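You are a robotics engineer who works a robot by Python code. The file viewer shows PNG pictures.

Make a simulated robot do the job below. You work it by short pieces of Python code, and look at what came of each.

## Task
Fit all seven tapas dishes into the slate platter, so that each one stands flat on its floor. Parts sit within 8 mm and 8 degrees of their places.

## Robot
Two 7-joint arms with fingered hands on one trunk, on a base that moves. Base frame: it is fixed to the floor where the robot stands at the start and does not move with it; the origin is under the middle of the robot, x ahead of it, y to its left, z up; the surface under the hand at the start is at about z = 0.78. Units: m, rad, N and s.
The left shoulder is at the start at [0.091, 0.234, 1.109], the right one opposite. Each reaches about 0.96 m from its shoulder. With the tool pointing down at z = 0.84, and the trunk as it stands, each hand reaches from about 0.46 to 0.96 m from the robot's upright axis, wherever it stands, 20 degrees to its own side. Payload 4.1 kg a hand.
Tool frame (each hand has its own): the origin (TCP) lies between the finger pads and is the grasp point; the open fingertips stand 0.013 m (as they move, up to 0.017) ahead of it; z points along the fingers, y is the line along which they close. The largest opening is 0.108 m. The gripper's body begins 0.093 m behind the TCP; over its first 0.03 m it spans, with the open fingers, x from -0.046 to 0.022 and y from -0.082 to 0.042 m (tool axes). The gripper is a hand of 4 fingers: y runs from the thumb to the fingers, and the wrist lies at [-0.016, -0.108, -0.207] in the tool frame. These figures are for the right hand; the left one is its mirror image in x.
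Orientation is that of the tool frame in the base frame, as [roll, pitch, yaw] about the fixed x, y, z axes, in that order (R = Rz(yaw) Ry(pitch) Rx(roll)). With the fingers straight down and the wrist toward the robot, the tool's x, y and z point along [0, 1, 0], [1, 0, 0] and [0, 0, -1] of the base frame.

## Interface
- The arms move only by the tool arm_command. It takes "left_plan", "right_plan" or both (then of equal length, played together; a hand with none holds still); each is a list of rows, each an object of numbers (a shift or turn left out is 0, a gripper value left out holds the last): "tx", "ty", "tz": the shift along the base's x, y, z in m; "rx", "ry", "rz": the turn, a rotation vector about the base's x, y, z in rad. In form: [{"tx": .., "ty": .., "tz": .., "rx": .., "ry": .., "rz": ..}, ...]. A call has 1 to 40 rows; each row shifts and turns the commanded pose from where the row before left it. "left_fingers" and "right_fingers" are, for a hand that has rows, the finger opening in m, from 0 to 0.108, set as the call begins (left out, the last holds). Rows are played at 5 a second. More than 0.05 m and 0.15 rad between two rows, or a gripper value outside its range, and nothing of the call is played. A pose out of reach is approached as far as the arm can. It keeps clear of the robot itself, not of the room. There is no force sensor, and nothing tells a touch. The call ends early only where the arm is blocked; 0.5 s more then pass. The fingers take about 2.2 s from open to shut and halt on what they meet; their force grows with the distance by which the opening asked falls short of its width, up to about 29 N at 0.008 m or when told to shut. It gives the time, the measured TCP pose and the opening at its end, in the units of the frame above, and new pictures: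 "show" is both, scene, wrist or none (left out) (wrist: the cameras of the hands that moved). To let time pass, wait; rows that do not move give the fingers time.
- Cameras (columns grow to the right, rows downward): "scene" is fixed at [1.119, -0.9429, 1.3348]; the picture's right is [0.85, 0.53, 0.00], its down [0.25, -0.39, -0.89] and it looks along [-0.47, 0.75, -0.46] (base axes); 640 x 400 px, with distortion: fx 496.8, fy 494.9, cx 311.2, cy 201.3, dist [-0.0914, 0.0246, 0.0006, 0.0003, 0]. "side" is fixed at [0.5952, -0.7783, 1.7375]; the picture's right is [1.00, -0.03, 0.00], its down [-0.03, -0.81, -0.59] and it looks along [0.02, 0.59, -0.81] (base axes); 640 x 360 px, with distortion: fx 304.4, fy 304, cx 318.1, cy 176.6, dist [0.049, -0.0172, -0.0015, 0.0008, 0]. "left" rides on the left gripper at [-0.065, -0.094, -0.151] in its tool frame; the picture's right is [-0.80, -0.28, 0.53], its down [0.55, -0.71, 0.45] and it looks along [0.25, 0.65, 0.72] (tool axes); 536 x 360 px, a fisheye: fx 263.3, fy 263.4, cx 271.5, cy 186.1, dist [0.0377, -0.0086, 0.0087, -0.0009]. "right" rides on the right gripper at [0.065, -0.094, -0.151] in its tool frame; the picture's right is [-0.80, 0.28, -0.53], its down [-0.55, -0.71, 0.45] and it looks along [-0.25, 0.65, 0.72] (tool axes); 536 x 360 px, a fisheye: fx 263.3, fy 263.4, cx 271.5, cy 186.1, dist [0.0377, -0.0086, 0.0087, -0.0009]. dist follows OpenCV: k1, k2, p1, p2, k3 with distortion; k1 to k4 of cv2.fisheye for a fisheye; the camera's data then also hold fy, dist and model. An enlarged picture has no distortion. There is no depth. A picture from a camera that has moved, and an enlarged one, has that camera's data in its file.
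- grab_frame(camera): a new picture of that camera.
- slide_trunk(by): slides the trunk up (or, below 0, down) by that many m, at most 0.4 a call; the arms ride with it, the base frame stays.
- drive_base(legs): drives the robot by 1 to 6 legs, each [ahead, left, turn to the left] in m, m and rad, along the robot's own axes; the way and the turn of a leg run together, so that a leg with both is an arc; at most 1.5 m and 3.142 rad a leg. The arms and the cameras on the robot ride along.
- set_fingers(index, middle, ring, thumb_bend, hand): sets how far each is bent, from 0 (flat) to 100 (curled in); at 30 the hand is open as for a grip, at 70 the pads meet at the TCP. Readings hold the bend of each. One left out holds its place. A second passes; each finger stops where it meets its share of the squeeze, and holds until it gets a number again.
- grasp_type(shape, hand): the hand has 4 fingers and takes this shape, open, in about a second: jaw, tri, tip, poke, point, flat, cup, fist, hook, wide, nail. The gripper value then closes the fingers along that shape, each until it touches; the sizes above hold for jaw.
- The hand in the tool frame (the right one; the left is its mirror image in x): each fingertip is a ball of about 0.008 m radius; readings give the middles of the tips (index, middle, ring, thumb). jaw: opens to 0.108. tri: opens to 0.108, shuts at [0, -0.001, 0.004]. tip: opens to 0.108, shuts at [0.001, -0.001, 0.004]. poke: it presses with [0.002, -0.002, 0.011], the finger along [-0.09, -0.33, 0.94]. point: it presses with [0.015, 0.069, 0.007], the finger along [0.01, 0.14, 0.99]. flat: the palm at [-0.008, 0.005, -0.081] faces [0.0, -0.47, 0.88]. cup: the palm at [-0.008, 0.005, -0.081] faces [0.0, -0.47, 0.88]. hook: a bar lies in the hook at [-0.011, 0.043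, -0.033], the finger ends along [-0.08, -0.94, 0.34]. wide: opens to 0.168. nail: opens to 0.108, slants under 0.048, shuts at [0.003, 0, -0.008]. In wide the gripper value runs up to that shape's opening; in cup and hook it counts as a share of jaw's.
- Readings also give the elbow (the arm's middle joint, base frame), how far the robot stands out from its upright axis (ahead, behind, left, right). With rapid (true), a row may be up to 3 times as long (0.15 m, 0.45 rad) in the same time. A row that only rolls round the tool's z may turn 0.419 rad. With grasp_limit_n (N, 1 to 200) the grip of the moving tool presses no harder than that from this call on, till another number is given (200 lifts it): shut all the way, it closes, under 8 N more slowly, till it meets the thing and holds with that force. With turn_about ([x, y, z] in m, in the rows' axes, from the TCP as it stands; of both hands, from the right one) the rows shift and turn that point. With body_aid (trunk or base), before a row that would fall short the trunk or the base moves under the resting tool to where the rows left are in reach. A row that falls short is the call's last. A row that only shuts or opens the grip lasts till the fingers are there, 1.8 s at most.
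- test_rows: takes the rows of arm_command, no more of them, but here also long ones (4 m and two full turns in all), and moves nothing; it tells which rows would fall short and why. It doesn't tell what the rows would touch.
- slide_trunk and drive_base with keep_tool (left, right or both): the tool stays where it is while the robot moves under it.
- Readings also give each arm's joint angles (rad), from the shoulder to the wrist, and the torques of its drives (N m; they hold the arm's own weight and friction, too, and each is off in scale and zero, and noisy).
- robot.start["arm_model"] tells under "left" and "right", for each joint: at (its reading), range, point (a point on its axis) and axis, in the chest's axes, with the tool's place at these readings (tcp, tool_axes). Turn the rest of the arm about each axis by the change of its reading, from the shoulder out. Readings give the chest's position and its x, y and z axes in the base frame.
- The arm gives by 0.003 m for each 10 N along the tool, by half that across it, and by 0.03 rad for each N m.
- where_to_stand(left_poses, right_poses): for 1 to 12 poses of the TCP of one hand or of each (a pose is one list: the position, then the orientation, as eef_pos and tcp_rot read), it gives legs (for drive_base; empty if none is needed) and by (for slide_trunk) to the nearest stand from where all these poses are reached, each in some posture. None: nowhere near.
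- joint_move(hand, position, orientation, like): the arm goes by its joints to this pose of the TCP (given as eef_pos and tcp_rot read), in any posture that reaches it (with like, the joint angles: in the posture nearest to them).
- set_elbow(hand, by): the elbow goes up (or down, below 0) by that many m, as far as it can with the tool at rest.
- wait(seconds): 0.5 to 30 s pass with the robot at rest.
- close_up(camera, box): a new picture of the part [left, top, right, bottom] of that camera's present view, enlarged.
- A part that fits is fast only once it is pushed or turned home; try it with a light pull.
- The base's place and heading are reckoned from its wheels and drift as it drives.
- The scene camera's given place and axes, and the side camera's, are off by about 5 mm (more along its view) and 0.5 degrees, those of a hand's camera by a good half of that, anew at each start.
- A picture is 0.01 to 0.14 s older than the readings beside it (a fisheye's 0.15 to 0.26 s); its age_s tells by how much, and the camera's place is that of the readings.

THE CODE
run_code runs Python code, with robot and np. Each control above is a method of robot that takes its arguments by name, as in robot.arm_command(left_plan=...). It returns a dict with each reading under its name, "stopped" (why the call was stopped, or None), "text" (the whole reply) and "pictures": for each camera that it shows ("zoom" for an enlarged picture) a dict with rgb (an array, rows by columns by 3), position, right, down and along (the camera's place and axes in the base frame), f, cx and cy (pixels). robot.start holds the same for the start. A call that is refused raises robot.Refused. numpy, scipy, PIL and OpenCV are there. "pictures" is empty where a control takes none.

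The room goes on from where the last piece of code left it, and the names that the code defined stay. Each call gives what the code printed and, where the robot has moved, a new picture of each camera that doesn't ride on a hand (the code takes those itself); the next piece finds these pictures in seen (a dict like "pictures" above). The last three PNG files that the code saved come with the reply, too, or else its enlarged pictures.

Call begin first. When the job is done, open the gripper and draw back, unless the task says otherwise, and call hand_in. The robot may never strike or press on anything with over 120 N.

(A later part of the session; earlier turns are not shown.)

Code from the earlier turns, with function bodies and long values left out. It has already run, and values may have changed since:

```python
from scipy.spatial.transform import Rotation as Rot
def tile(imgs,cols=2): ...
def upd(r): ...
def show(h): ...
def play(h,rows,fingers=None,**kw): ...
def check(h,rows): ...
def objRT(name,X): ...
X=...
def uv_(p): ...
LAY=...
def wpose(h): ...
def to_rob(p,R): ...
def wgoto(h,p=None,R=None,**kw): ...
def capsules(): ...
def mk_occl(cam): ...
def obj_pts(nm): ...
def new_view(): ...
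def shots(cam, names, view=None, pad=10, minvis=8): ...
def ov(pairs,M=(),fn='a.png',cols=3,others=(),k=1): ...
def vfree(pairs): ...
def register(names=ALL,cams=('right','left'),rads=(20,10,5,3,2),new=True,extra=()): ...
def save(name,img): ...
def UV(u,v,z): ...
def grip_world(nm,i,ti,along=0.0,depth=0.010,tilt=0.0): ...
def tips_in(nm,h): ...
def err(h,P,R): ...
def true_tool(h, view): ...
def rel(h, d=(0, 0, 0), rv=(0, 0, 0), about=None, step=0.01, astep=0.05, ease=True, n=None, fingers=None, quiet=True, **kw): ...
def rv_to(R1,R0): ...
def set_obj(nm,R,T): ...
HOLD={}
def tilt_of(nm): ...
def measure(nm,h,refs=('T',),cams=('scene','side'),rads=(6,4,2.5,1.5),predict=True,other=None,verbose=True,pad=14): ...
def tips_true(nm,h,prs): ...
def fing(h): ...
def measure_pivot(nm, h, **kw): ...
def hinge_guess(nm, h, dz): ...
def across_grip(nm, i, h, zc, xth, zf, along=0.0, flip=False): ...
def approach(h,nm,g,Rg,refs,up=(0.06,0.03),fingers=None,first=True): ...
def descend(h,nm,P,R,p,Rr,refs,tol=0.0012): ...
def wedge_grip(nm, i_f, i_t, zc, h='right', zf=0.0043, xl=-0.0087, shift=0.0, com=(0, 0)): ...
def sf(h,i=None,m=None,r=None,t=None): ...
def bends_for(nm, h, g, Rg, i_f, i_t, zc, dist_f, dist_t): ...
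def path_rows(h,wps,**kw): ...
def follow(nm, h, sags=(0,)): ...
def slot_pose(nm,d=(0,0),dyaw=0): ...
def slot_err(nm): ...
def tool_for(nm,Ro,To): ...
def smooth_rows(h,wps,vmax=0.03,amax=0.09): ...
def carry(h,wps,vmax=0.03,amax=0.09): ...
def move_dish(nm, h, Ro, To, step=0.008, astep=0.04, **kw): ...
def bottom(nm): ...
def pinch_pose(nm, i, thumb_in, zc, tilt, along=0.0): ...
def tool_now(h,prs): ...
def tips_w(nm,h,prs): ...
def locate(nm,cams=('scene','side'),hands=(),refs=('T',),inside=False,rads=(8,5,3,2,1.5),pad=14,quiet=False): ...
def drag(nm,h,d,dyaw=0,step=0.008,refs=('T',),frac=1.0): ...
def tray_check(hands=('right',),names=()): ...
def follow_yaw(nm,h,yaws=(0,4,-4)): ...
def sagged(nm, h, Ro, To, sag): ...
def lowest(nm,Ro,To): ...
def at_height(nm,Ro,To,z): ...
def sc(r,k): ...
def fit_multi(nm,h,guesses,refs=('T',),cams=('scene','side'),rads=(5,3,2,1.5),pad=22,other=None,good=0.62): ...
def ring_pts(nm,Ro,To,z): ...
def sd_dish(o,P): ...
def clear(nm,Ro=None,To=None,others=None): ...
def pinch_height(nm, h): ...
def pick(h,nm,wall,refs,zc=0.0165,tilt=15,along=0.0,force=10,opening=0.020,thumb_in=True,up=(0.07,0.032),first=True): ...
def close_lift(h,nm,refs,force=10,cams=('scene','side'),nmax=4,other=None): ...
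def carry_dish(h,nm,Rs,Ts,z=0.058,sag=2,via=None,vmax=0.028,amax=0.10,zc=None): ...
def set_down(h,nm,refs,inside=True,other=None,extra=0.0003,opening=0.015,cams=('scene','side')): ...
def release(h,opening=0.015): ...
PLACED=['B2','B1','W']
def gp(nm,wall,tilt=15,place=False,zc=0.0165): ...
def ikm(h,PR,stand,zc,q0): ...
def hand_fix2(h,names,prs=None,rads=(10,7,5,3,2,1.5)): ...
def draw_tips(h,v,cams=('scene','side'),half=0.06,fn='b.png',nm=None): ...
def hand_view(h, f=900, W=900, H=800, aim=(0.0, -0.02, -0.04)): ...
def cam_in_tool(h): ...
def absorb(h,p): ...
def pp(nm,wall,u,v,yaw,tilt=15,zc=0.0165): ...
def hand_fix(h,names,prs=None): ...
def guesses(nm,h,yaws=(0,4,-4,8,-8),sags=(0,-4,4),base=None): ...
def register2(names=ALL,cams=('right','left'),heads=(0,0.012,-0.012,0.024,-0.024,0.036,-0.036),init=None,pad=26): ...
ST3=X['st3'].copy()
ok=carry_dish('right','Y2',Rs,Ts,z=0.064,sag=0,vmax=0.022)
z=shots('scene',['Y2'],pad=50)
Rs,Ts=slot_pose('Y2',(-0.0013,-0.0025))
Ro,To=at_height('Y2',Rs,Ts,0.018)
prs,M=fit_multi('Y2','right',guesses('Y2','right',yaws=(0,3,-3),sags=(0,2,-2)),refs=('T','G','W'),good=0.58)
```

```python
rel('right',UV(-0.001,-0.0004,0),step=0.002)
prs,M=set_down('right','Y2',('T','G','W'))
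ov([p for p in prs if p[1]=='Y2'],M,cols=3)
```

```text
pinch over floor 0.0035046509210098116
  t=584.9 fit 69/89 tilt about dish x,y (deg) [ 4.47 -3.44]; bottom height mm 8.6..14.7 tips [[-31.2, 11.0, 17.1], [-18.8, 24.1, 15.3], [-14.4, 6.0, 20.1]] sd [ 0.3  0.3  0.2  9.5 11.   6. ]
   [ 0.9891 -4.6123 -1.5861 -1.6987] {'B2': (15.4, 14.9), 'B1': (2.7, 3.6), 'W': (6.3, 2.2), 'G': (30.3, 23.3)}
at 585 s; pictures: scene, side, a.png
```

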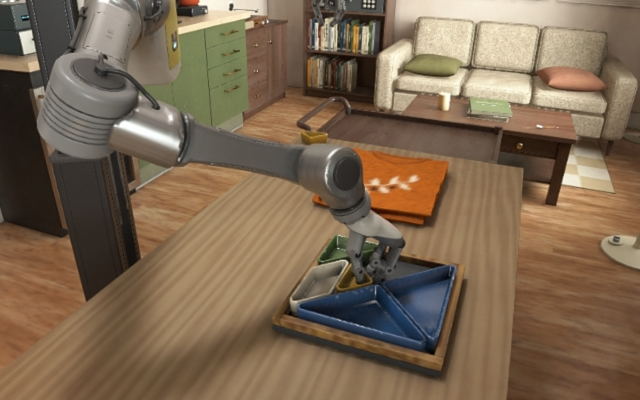

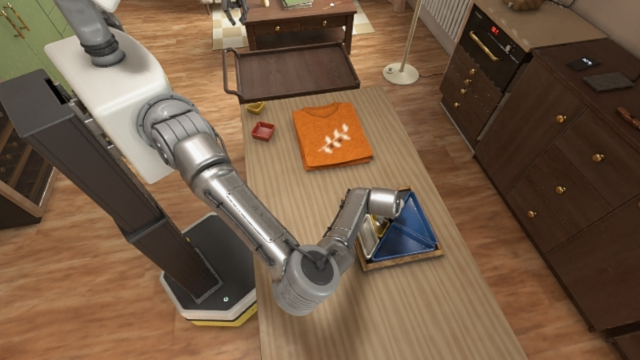

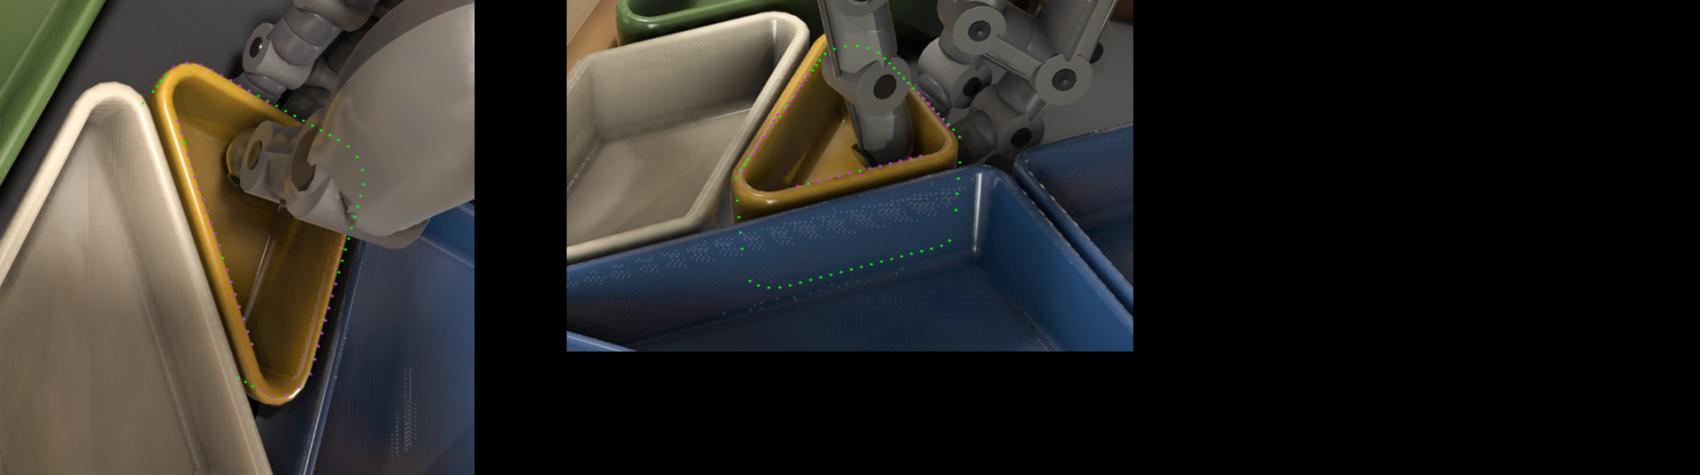

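```python
set_obj('Y2',*slot_pose('Y2',(-0.001,-0.003)))
prs,M=locate('Y2',hands=['right'],refs=('T','G','W','B1'),inside=True,rads=(5,3,2,1.5)); print(clear('Y2'))
print(tips_w('Y2','right',prs).tolist())
ov([p for p in prs if p[1]=='Y2'],M,cols=3)
```

```text
Y2 z 13.0 [('scene', 'Y2', '25/43', 0.17), ('right', 'Y2', '35/46', 0.47), ('right', 'T', '10/15', 0.49), ('right', 'G', '110/119', 0.16), ('right', 'W', '57/59', 0.09), ('right', 'B1', '47/52', 0.04)] slot [-1.146  -3.7293 -0.6719 -0.1287]
{'B2': (17.3, 14.8), 'B1': (4.6, 2.8), 'W': (5.0, 3.1), 'G': (27.7, 23.4)}
[[-30.8, 12.6, 15.6], [-18.0, 25.5, 15.7], [-6.5, 36.6, 91.7], [-14.4, 6.9, 19.3]]
at 585 s; pictures: a.png
```

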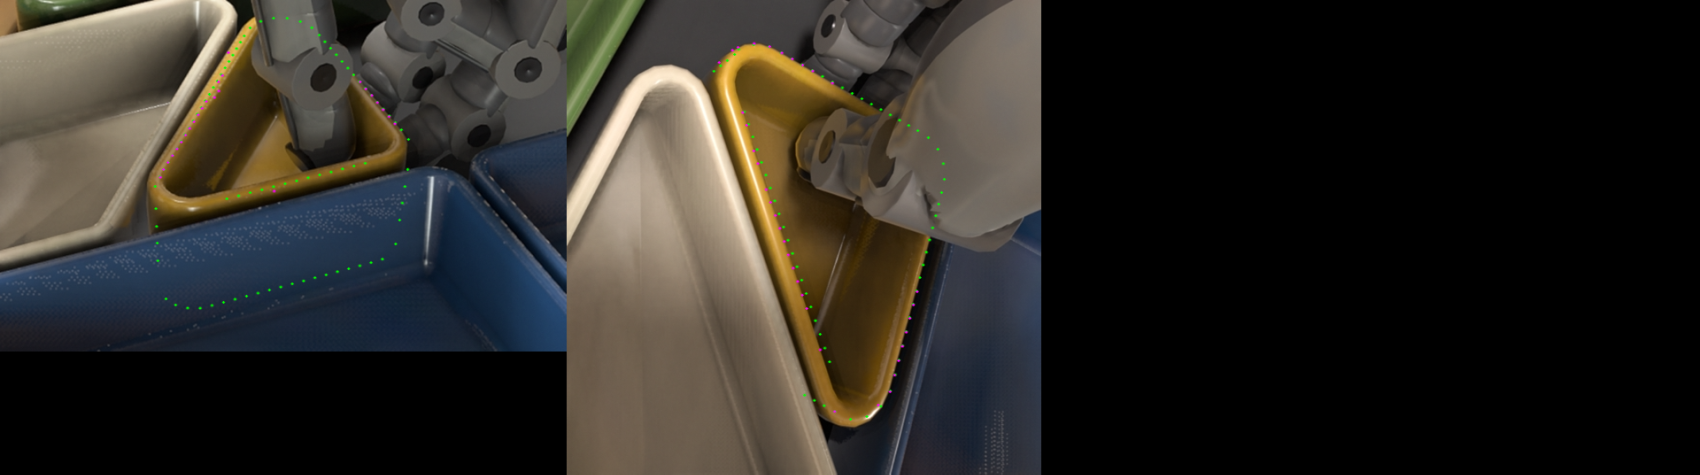

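```python
release('right',0.015)
rel('right',[0,0,0.035],step=0.008); rel('right',[0,0,0.06],step=0.02); show('right')
PLACED.append('Y2'); HOLD.pop('Y2',None)
prs,M=tray_check(('right',),['B2','B1','W','G','Y2'])
print(clear('Y2'))
save('a.png',tile([p['rgb'] for p,n in prs if n=='T'],3)); ov([p for p in prs if p[1]=='Y2'],M,cols=3,fn='b.png')
```

```text
open 0.0147 d_idx 30.6 d_mid 31.1 [[0.0103, 0.0147, 0.0044], [-0.0098, 0.0152, 0.0037], [0.0003, -0.0159, 0.0031]] [64.0, 65.0, 95.0, 64.0]
right pos [ 0.8279 -0.2874  0.9103] yaw 51.59 zaxis [-0.0623 -0.1405 -0.9881] open 0.0147 q [-0.2   1.61 -0.26  2.05  1.13 -0.71  0.43] elb [0.5837, -0.6064, 1.2562] t 590.1
platter moved mm,mrad [-0.3373 -0.1705  0.0565]
  B2 [ 2.2296 -1.6498 -0.3408 -0.0748] [('scene', '108/157', 0.3), ('side', '56/77', 0.19), ('right', '7/8', 0.13)]
  B1 [ 1.3777 -1.4721  0.4069 -0.6247] [('scene', '69/83', 0.11), ('side', '51/80', 0.13), ('right', '56/62', 0.13)]
  W [-1.4348 -2.2319  0.4161  0.0176] [('scene', '79/79', 0.05), ('side', '16/20', 0.18), ('right', '70/78', 0.04)]
  G [-1.9372  1.2911  0.5459 -0.2462] [('scene', '88/93', 0.05), ('right', '99/119', 0.1)]
  Y2 [-2.0654 -3.769   0.4946 -1.1974] [('scene', '50/60', 0.13), ('right', '57/65', 0.06)]
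{'B2': (18.9, 16.3), 'B1': (5.3, 3.4), 'W': (3.1, 1.3), 'G': (27.0, 22.6)}
at 590 s; pictures: scene, side, a.png, b.png
```

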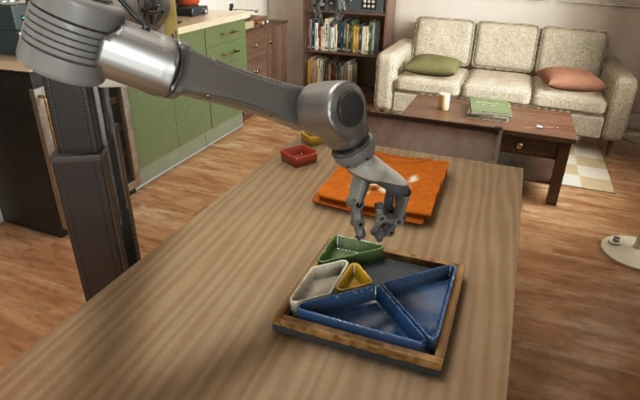

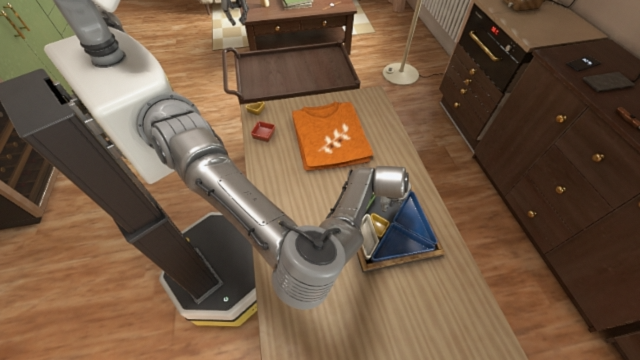

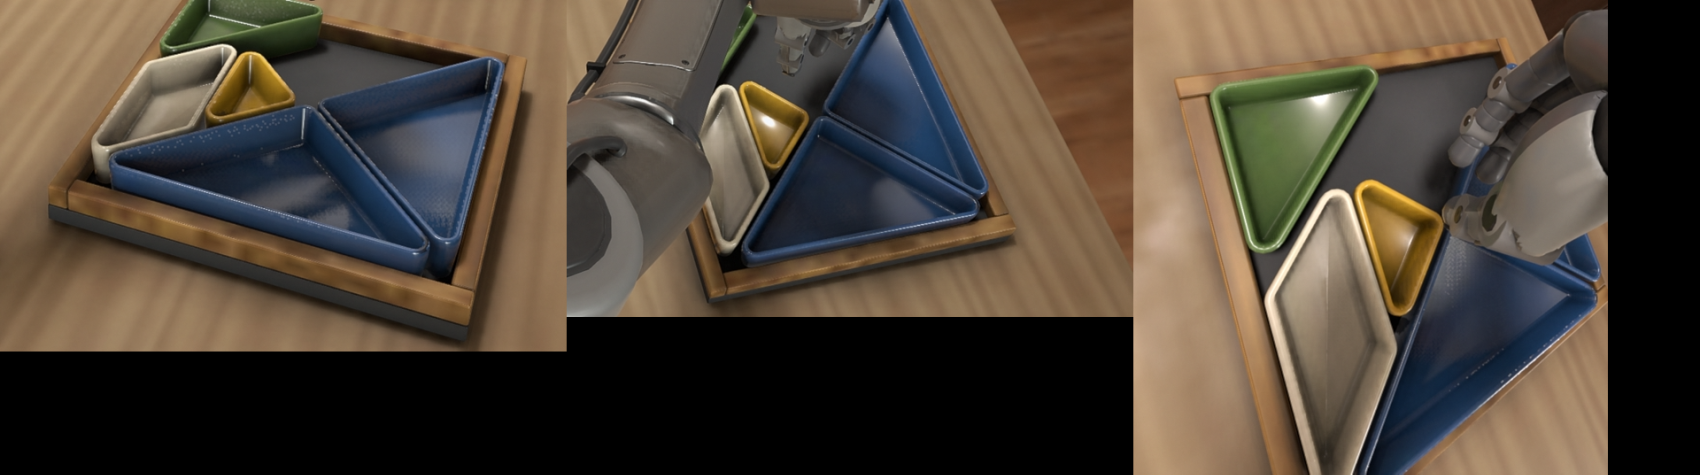

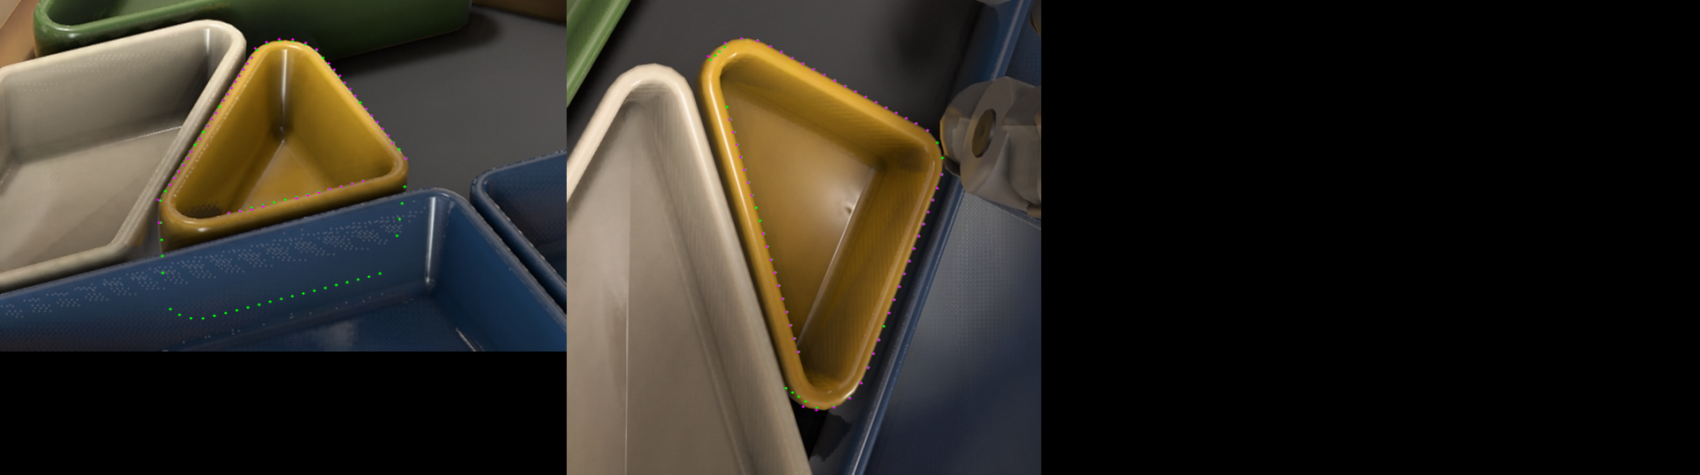

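```python
X['st3'][:]=ST3
wgoto('left',UV(0.30,0.50,1.15),45,step=0.035)
g,Rg=pinch_pose('R',2,True,0.0215,15,-0.006); Ro,To=objRT('R',X); P,R=Ro@g+To,Ro@Rg
print(uv_(P))
rows=smooth_rows('right',[(UV(0.72,-0.15,0.95),R),(P+[0,0,0.11],R)],0.035,0.1); ok,t=check('right',rows); print(len(rows),ok,t[:400])
if ok: play('right',rows,fingers=0.020); show('right')
```

```text
left pos [0.1992 0.5411 1.1486] yaw 45.73 zaxis [ 0.0018  0.0019 -1.    ] open 0.0161 q [ 0.7   1.89 -0.7   2.18  1.36 -0.91  0.85] elb [-0.2069, 0.3363, 1.3729] t 592.4
[0.4383 0.1224 0.8042]
25 True every row is in reach
right fingertips at the last pose, as now bent (base frame): [[0.401, 0.211, 0.905], [0.419, 0.205, 0.906], [0.434, 0.194, 0.974], [0.401, 0.18, 0.915]]
right pos [0.4058 0.1961 0.9144] yaw 70.18 zaxis [-0.087  -0.2446 -0.9657] open 0.0192 q [ 0.89  0.28 -1.14  2.05  0.63 -1.76  1.12] elb [0.5857, -0.1251, 1.0287] t 598.4
at 598 s; pictures: scene, side
```

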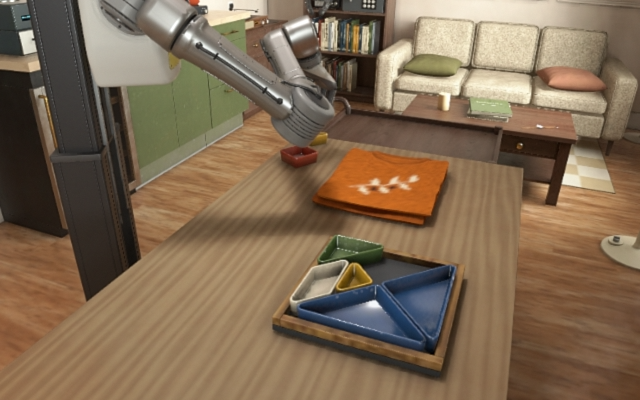

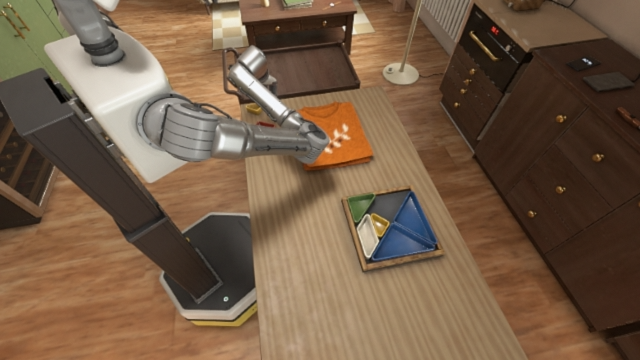

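```python
upd(robot.set_elbow(hand='right',by=0.08)); show('right')
old=X['R'].copy(); old1=X['Y1'].copy()
prs,M=locate('R',hands=['right'],refs=())
prs1,M1=locate('Y1',hands=['right'],refs=('R',))
print((X['R']-old)*1000,(X['Y1']-old1)*1000)
ov(prs,M,cols=4); ov(prs1,M1,cols=4,fn='b.png')
```

```text
right pos [0.4054 0.1966 0.9149] yaw 70.23 zaxis [-0.0859 -0.245  -0.9657] open 0.0192 q [ 1.11  0.39 -1.35  2.08  0.77 -1.56  1.34] elb [0.6321, -0.1133, 1.1098] t 599.3
  R z -0.8 [('scene', 'R', '89/108', 0.15), ('right', 'R', '45/77', 0.43)] slot (array([0.412 , 0.0919]), np.float64(-30.943936104239338))
  Y1 z -0.7 [('scene', 'Y1', '80/100', 0.13), ('right', 'Y1', '63/66', 0.05), ('right', 'R', '54/77', 0.32)] slot (array([0.3943, 0.2457]), np.float64(-172.65380186060167))
[ -0.9819   1.3671  -0.8306   0.       0.     -13.8461] [-0.3659  0.2465 -0.6988  0.      0.      2.0242]
at 599 s; pictures: scene, side, a.png, b.png
```

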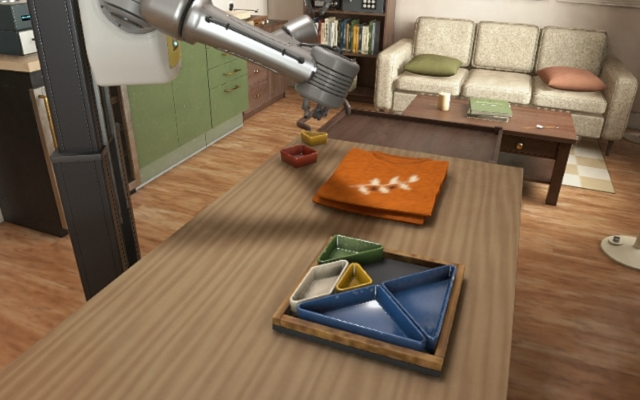

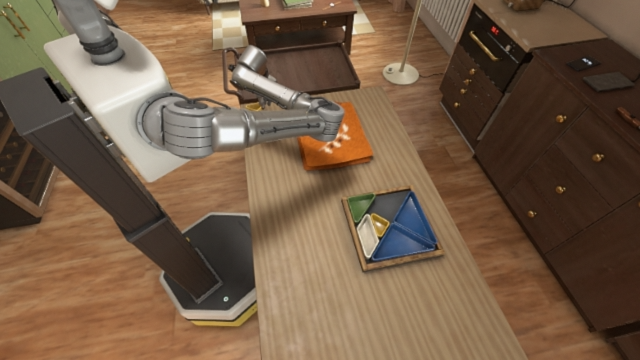

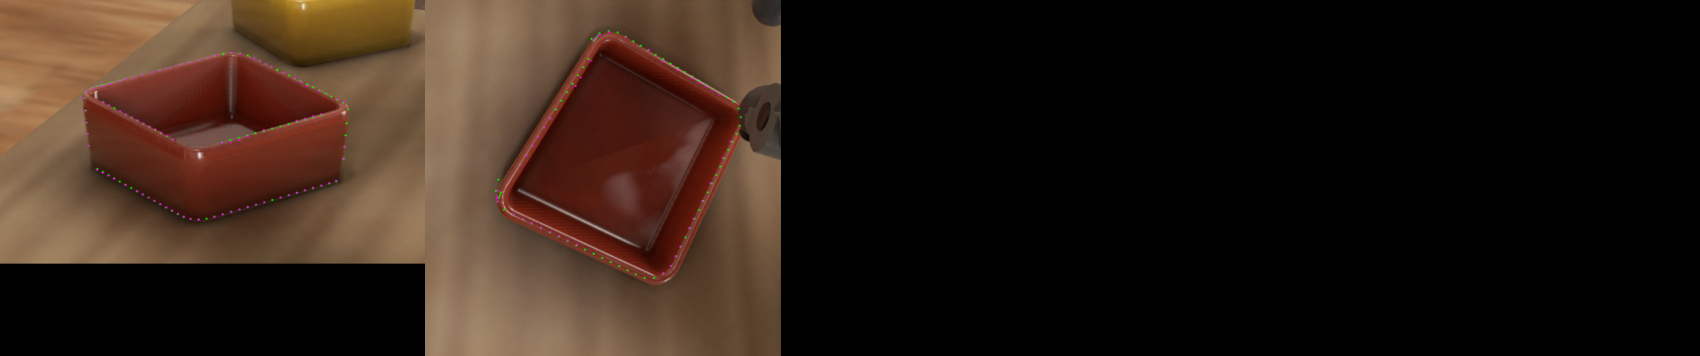

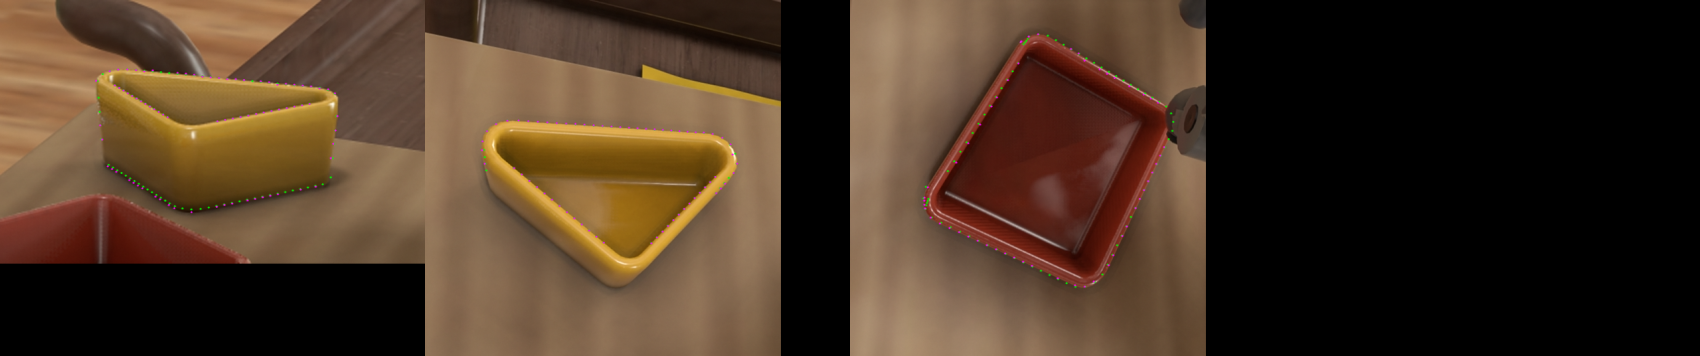

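```python
p,Rr,prs,M=hand_fix('right',['Y1']); absorb('right',p)
X['R'][:]=old
prs,M=locate('R',hands=['right'],refs=('Y1',),rads=(5,3,2,1.5))
print((X['R']-old)*1000)
ov(prs,M,cols=3)
```

```text
hand fix mm [ 0.4939  0.2105 -1.6737] deg [-0.0749 -0.0305  0.0186] [('Y1', 59, 66, 0.11)]
  absorbed [ 0.4939  0.2105 -1.6737] rest [0. 0. 0.]
  R z -0.5 [('scene', 'R', '96/108', 0.11), ('right', 'R', '62/76', 0.12), ('right', 'Y1', '58/66', 0.1)] slot (array([0.4124, 0.0913]), np.float64(-30.091412250486087))
[-0.5288  0.8586 -0.5284  0.      0.      1.0333]
at 599 s; pictures: a.png
```

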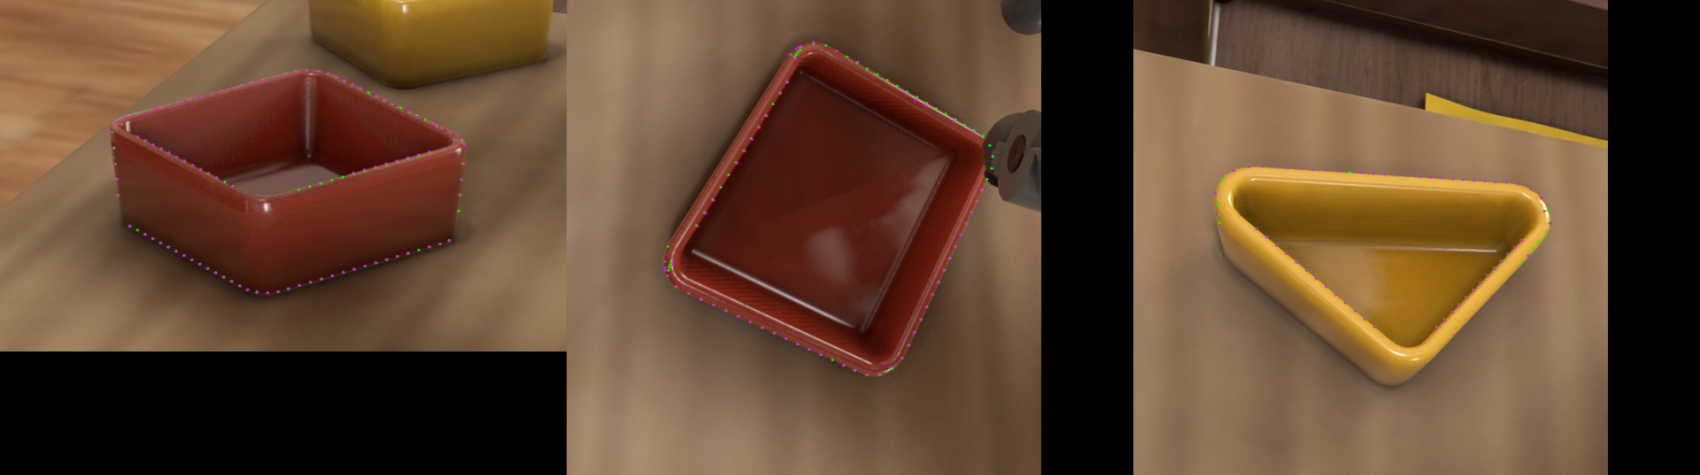

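```python
LAY['Q']=(LAY['Q'][0],45)
Rs,Ts=slot_pose('R'); print(np.degrees(np.arctan2(Rs[1,0],Rs[0,0]))-10)
out=pick('right','R',2,('Y1',),zc=0.021,tilt=15,along=-0.006,up=(0.07,0.034))
prs,M=out
ov(prs,M,cols=3); draw_tips('right',prs[0][0]['view'],cams=('scene',)); fing('right')
```

```text
-45.13415495282665
right pos [0.4047 0.1947 0.8737] yaw 70.18 zaxis [-0.087  -0.2446 -0.9657] open 0.0192 q [ 1.05  0.38 -1.4   2.02  0.69 -1.5   1.32] elb [0.6245, -0.1217, 1.0862] t 600.6
  hand fix mm [-0.4416  1.1882  2.6789] deg [ 0.0276 -0.0316  0.1212] [('R', 56, 70, 0.2), ('Y1', 60, 66, 0.09)]
  hand fix mm [-2.3448 -0.0106  4.0525] deg [0.0319 0.0633 0.1372] [('R', 53, 67, 0.21), ('Y1', 68, 83, 0.14)]
  left to go [  1.316    1.7326 -34.0728] [ 0.054  -0.2003 -0.3288]
  hand fix mm [ 0.1453 -0.0834  3.9351] deg [-0.0005 -0.0547  0.3848] [('R', 55, 64, 0.13), ('Y1', 66, 83, 0.17)]
  off [ 1.7424 -0.4764  1.656 ] [-0.0232 -0.2451  0.175 ]
  tips [[-1.4, 56.9, 16.9], [17.5, 56.9, 18.3], [34.5, 48.4, 87.3], [9.2, 21.7, 27.5]]
right pos [0.4061 0.1951 0.8025] yaw 70.24 zaxis [-0.0826 -0.2451 -0.966 ] open 0.0192 q [ 0.96  0.35 -1.49  1.89  0.57 -1.38  1.3 ] elb [0.6075, -0.1326, 1.0537] t 603.7
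  open 0.0192 d_idx 36.7 d_mid 36.3 [[0.0092, 0.0182, 0.005], [-0.0097, 0.0178, 0.0038], [-0.0013, -0.0185, 0.0039]] [62.0, 62.0, 95.0, 63.0]
at 604 s; pictures: scene, side, a.png, b.png
```

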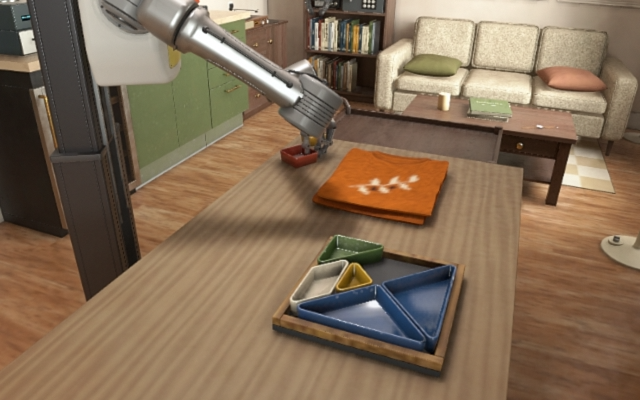

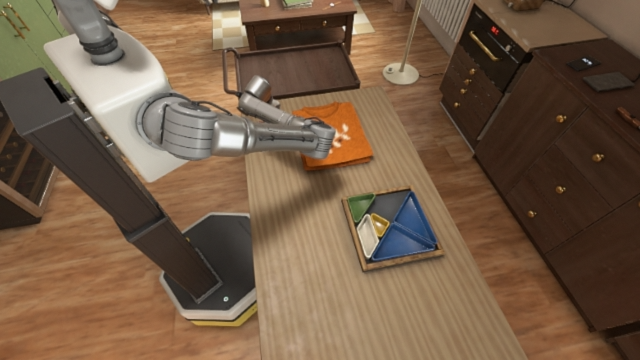

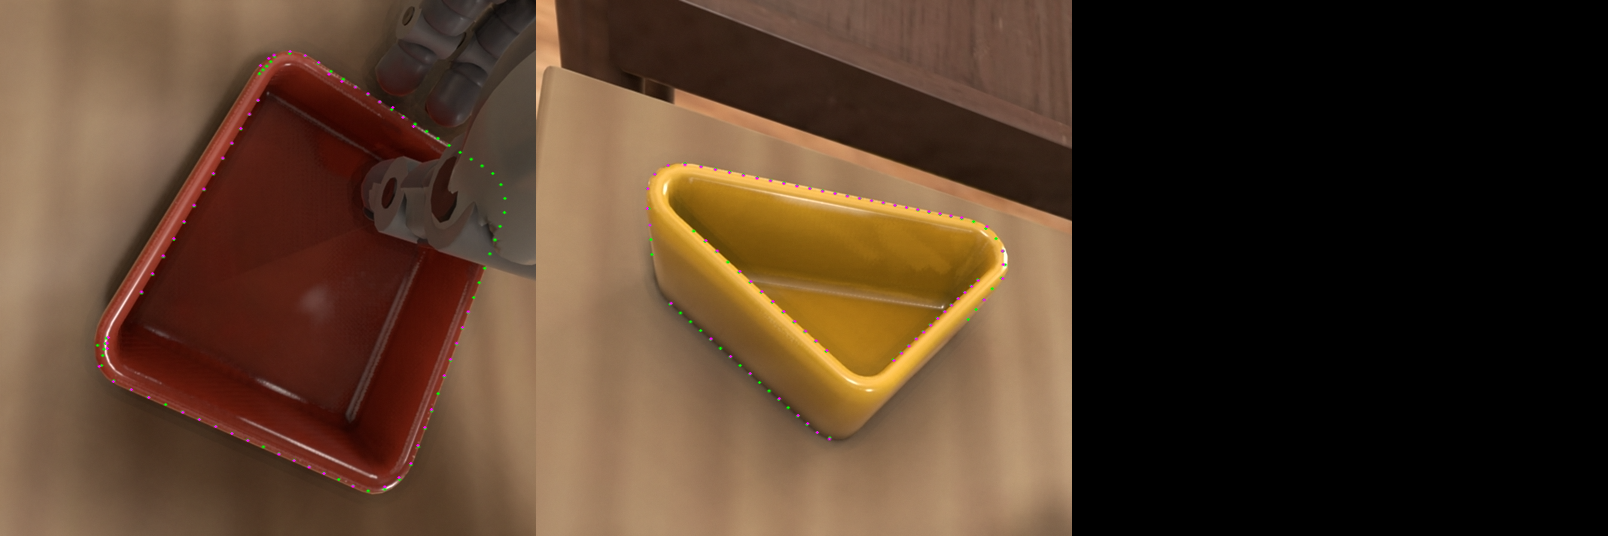

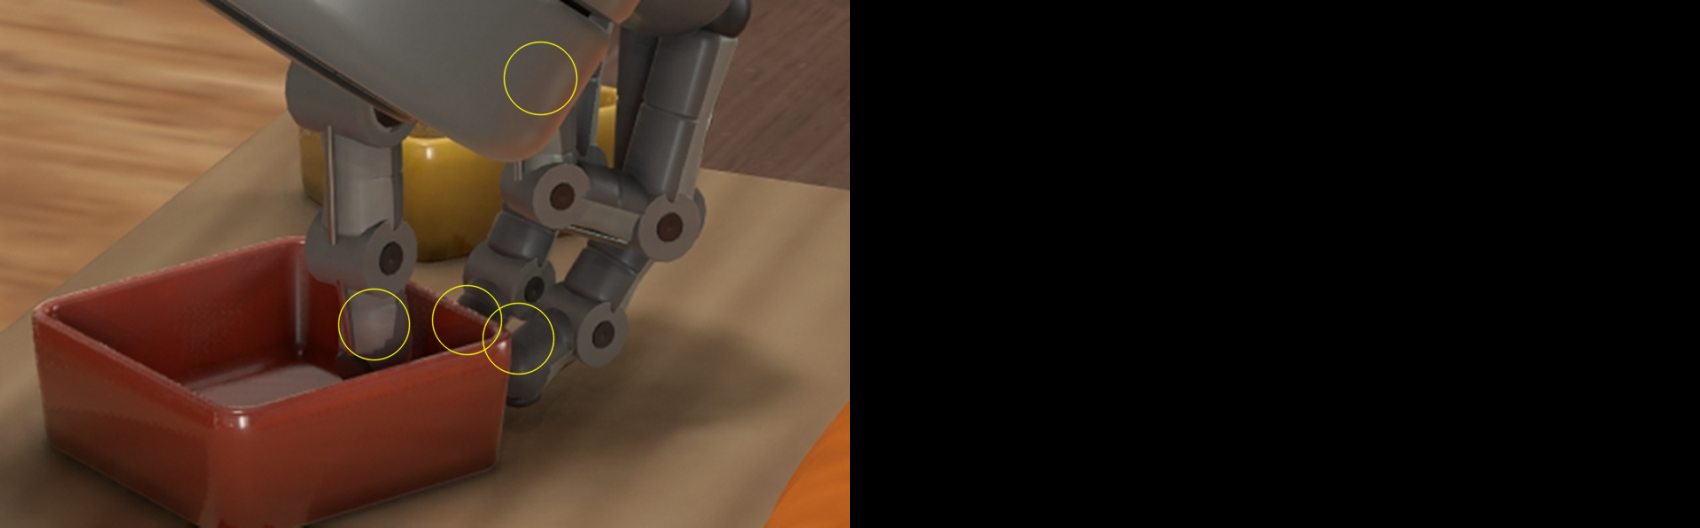

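```python
n=UV(np.cos(np.radians(60)),np.sin(np.radians(60)),0); t=np.cross([0,0,1],n)
rel('right',t*0.002-n*0.001+[0,0,0.0028],step=0.002); show('right')
p,Rr,prs,M=hand_fix('right',['R','Y1']); print(tips_true('R','right',prs).tolist())
draw_tips('right',prs[0][0]['view'],cams=('scene',),half=0.045)
```

```text
right pos [0.405  0.1946 0.8024] yaw 70.15 zaxis [-0.0842 -0.2425 -0.9665] open 0.0192 q [ 0.96  0.35 -1.49  1.9   0.57 -1.39  1.3 ] elb [0.6075, -0.1326, 1.0537] t 604.5
  hand fix mm [-0.3159  0.8     1.188 ] deg [ 0.06   -0.0436 -0.0909] [('R', 58, 63, 0.1), ('Y1', 71, 83, 0.14)]
[[-2.9, 56.8, 14.1], [16.0, 56.6, 15.4], [33.1, 47.8, 84.4], [7.4, 21.6, 24.6]]
at 605 s; pictures: scene, side, b.png
```

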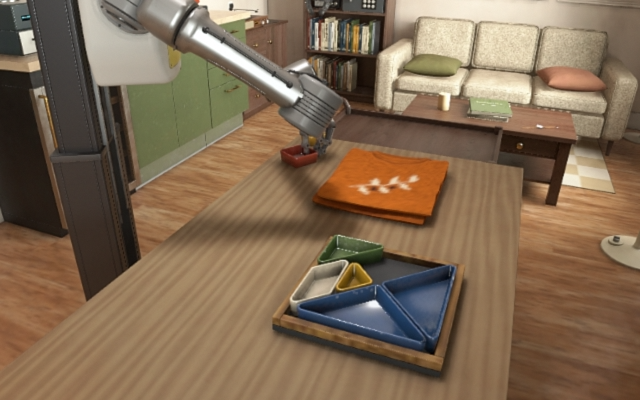

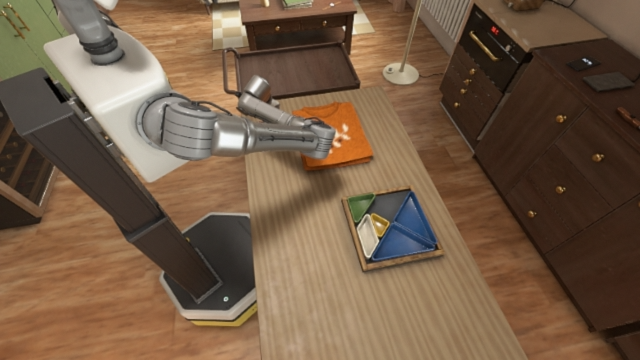

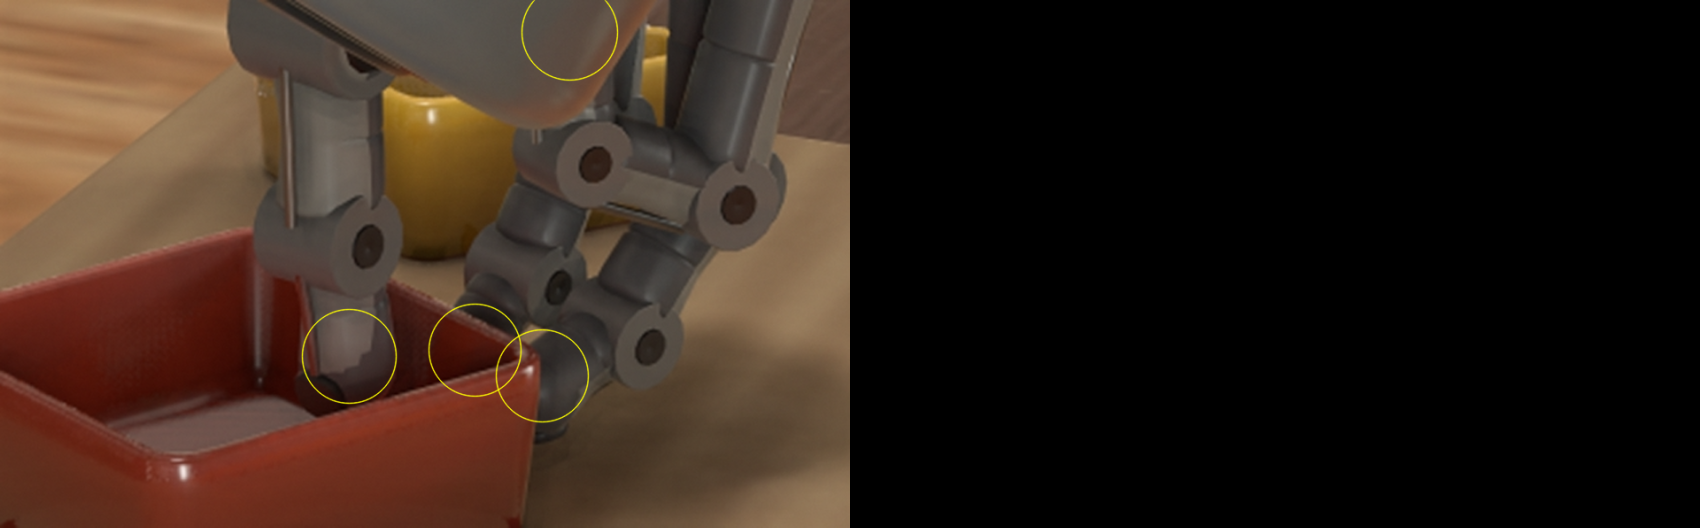

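```python
rel('right',[0,0,0.0025],step=0.002); show('right')
p,Rr,prs,M=hand_fix('right',['R','Y1']); print(tips_true('R','right',prs).tolist())
draw_tips('right',prs[0][0]['view'],cams=('scene',),half=0.045)
```

```text
right pos [0.4048 0.195  0.8056] yaw 70.15 zaxis [-0.0842 -0.2425 -0.9665] open 0.0192 q [ 0.97  0.35 -1.48  1.9   0.57 -1.39  1.3 ] elb [0.6079, -0.132, 1.0539] t 605.5
  hand fix mm [-1.021   0.8137 -1.1048] deg [-0.0096  0.0036  0.0887] [('R', 54, 63, 0.09), ('Y1', 69, 83, 0.08)]
[[-3.9, 56.9, 15.0], [15.0, 56.7, 16.3], [32.2, 48.0, 85.3], [6.4, 21.6, 25.5]]
at 606 s; pictures: scene, side, b.png
```

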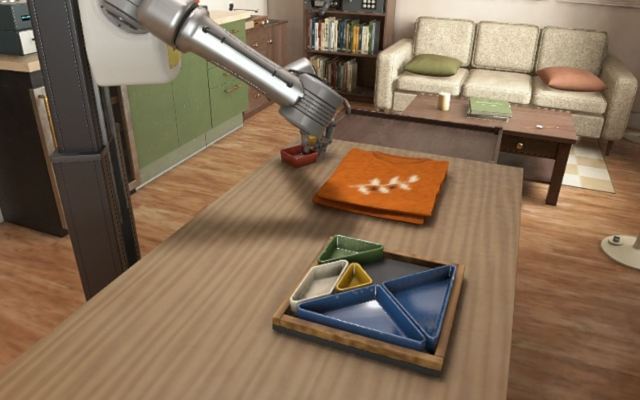

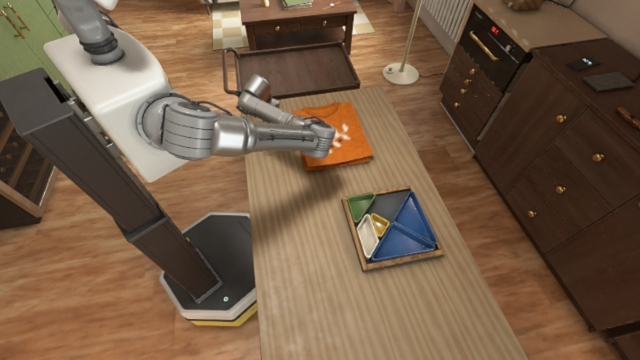

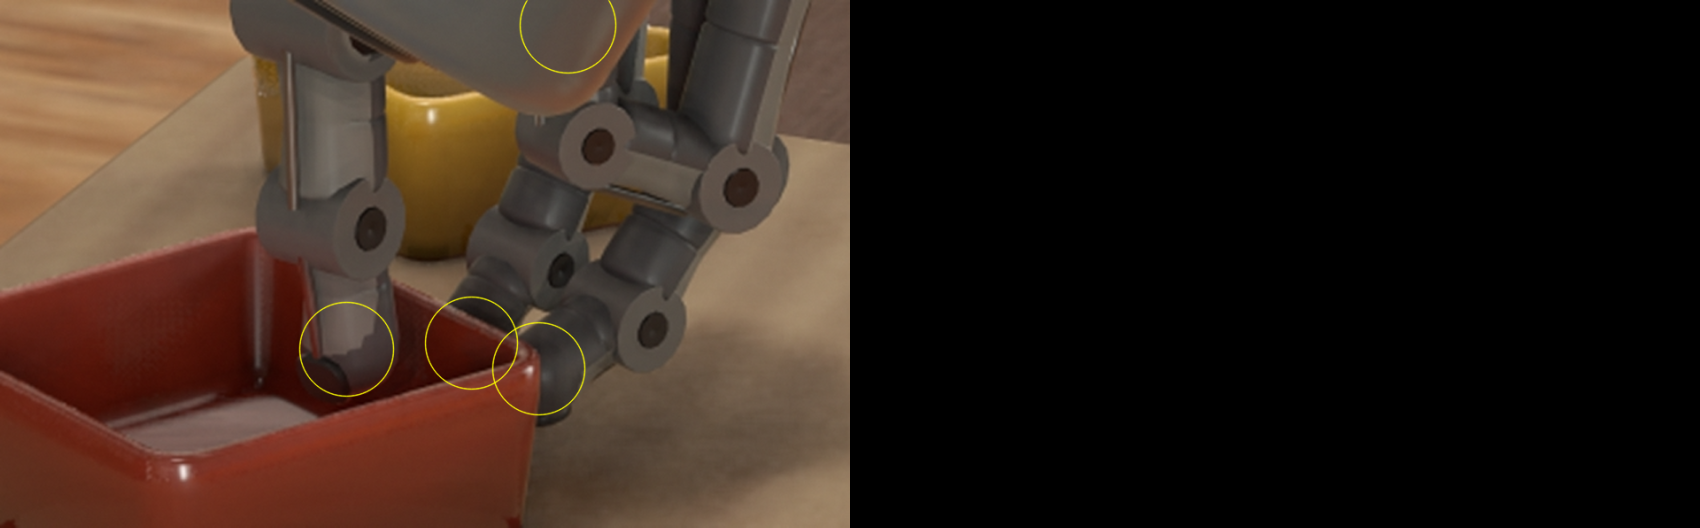

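```python
prs,M=close_lift('right','R',('Y1',),force=11)
ov(prs,M,cols=3)
```

```text
open 0.0006 d_idx 16.5 d_mid 17.0 [[0.0087, 0.0067, 0.0048], [-0.0097, 0.0072, 0.0034], [0.0013, -0.0098, 0.0024]] [70.0, 70.0, 100.0, 69.0]
  t=608.2 fit 100/161 tilt about dish x,y (deg) [-0.67 -0.81]; bottom height mm -2.1..-0.2 tips [[-1.8, 45.6, 20.5], [16.6, 45.6, 21.5], [5.0, 29.9, 26.7]] sd [0.3 0.4 0.2 4.4 3.9 4.7]
  t=609.6 fit 111/161 tilt about dish x,y (deg) [ 4.5  -0.58]; bottom height mm -0.7..6.1 tips [[-3.3, 45.2, 19.7], [16.9, 45.9, 20.2], [5.9, 30.0, 26.5]] sd [0.3 0.4 0.2 4.5 3.8 5.7]
  t=611.0 fit 97/162 tilt about dish x,y (deg) [ 4.03 -0.49]; bottom height mm 6.5..12.6 tips [[-2.2, 45.5, 20.9], [18.4, 45.8, 20.9], [6.7, 30.2, 27.6]] sd [0.3 0.4 0.2 4.9 4.6 5.8]
  open 0.0003 d_idx 16.1 d_mid 17.6 [[0.0104, 0.0058, 0.0045], [-0.0102, 0.0073, 0.004], [0.0005, -0.0103, 0.0029]] [69.0, 70.0, 100.0, 69.0]
at 611 s; pictures: scene, side, a.png
```

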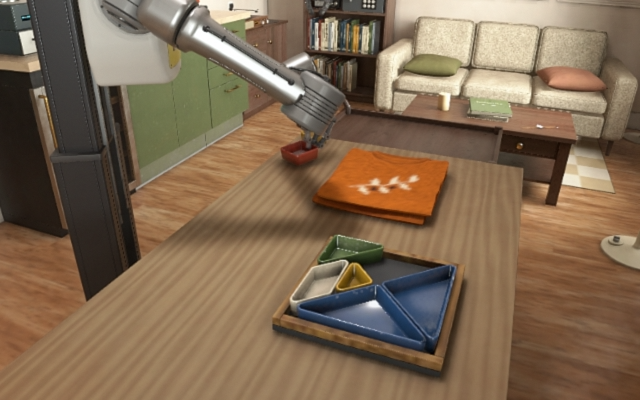

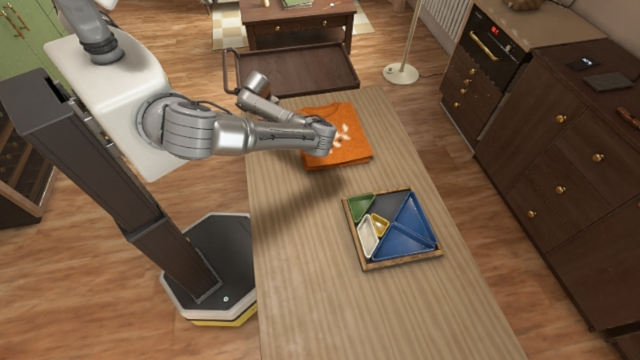

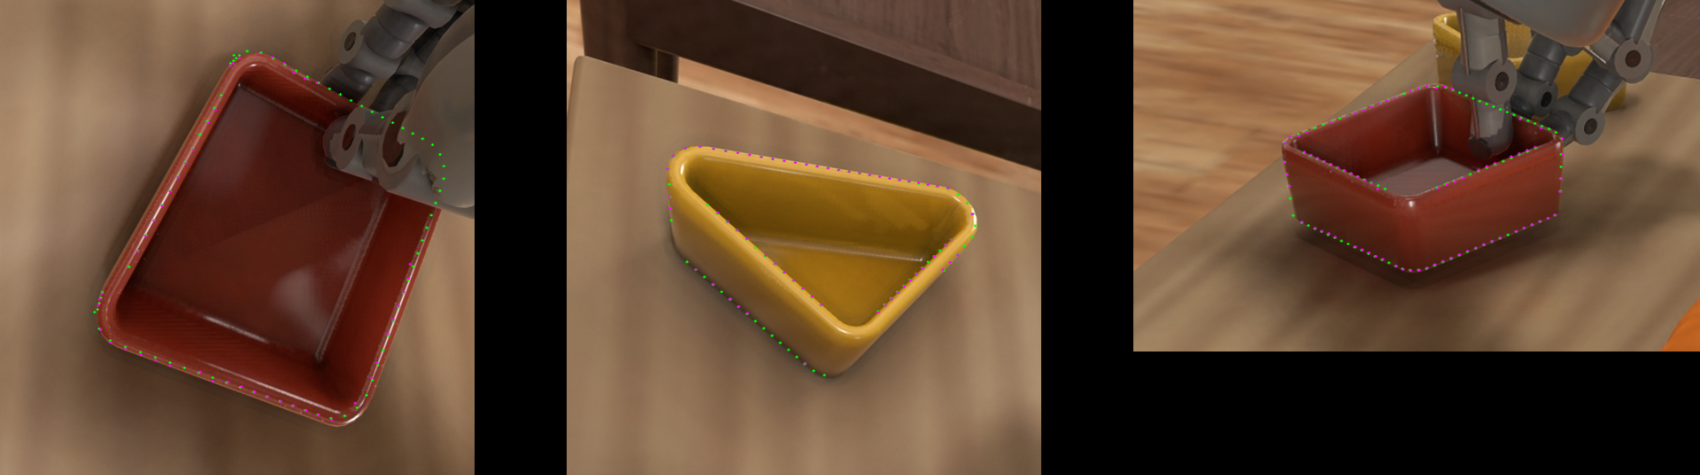

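```python
H0=HOLD['R']
rel('right',UV(0.0,-0.04,0),step=0.02); rel('right',UV(0.0,0.04,0),step=0.02); upd(robot.wait(seconds=1.5))
prs,M=fit_multi('R','right',guesses('R','right',yaws=(0,2,-2),sags=(0,2)),refs=('Y1',),good=0.66); fing('right')
a,b=HOLD['R']; print('change in hand',np.degrees(Rot.from_matrix(a@H0[0].T).as_rotvec()),(b-H0[1])*1000)
ov(prs,M,cols=3); draw_tips('right',prs[0][0]['view'],cams=('scene',),half=0.04)
```

```text
t=615.1 fit 94/161 tilt about dish x,y (deg) [ 4.66 -0.01]; bottom height mm 7.4..13.8 tips [[-5.1, 45.4, 19.0], [15.6, 45.5, 19.1], [3.7, 30.0, 25.9]] sd [0.3 0.4 0.2 5.8 3.9 5.8]
  open 0.0004 d_idx 16.1 d_mid 17.6 [[0.0104, 0.0058, 0.0045], [-0.0102, 0.0073, 0.004], [0.0005, -0.0103, 0.0029]] [70.0, 70.0, 100.0, 69.0]
change in hand [-0.5346  0.5743 -0.5322] [-1.1847 -0.3978 -0.1305]
at 615 s; pictures: scene, side, a.png, b.png
```

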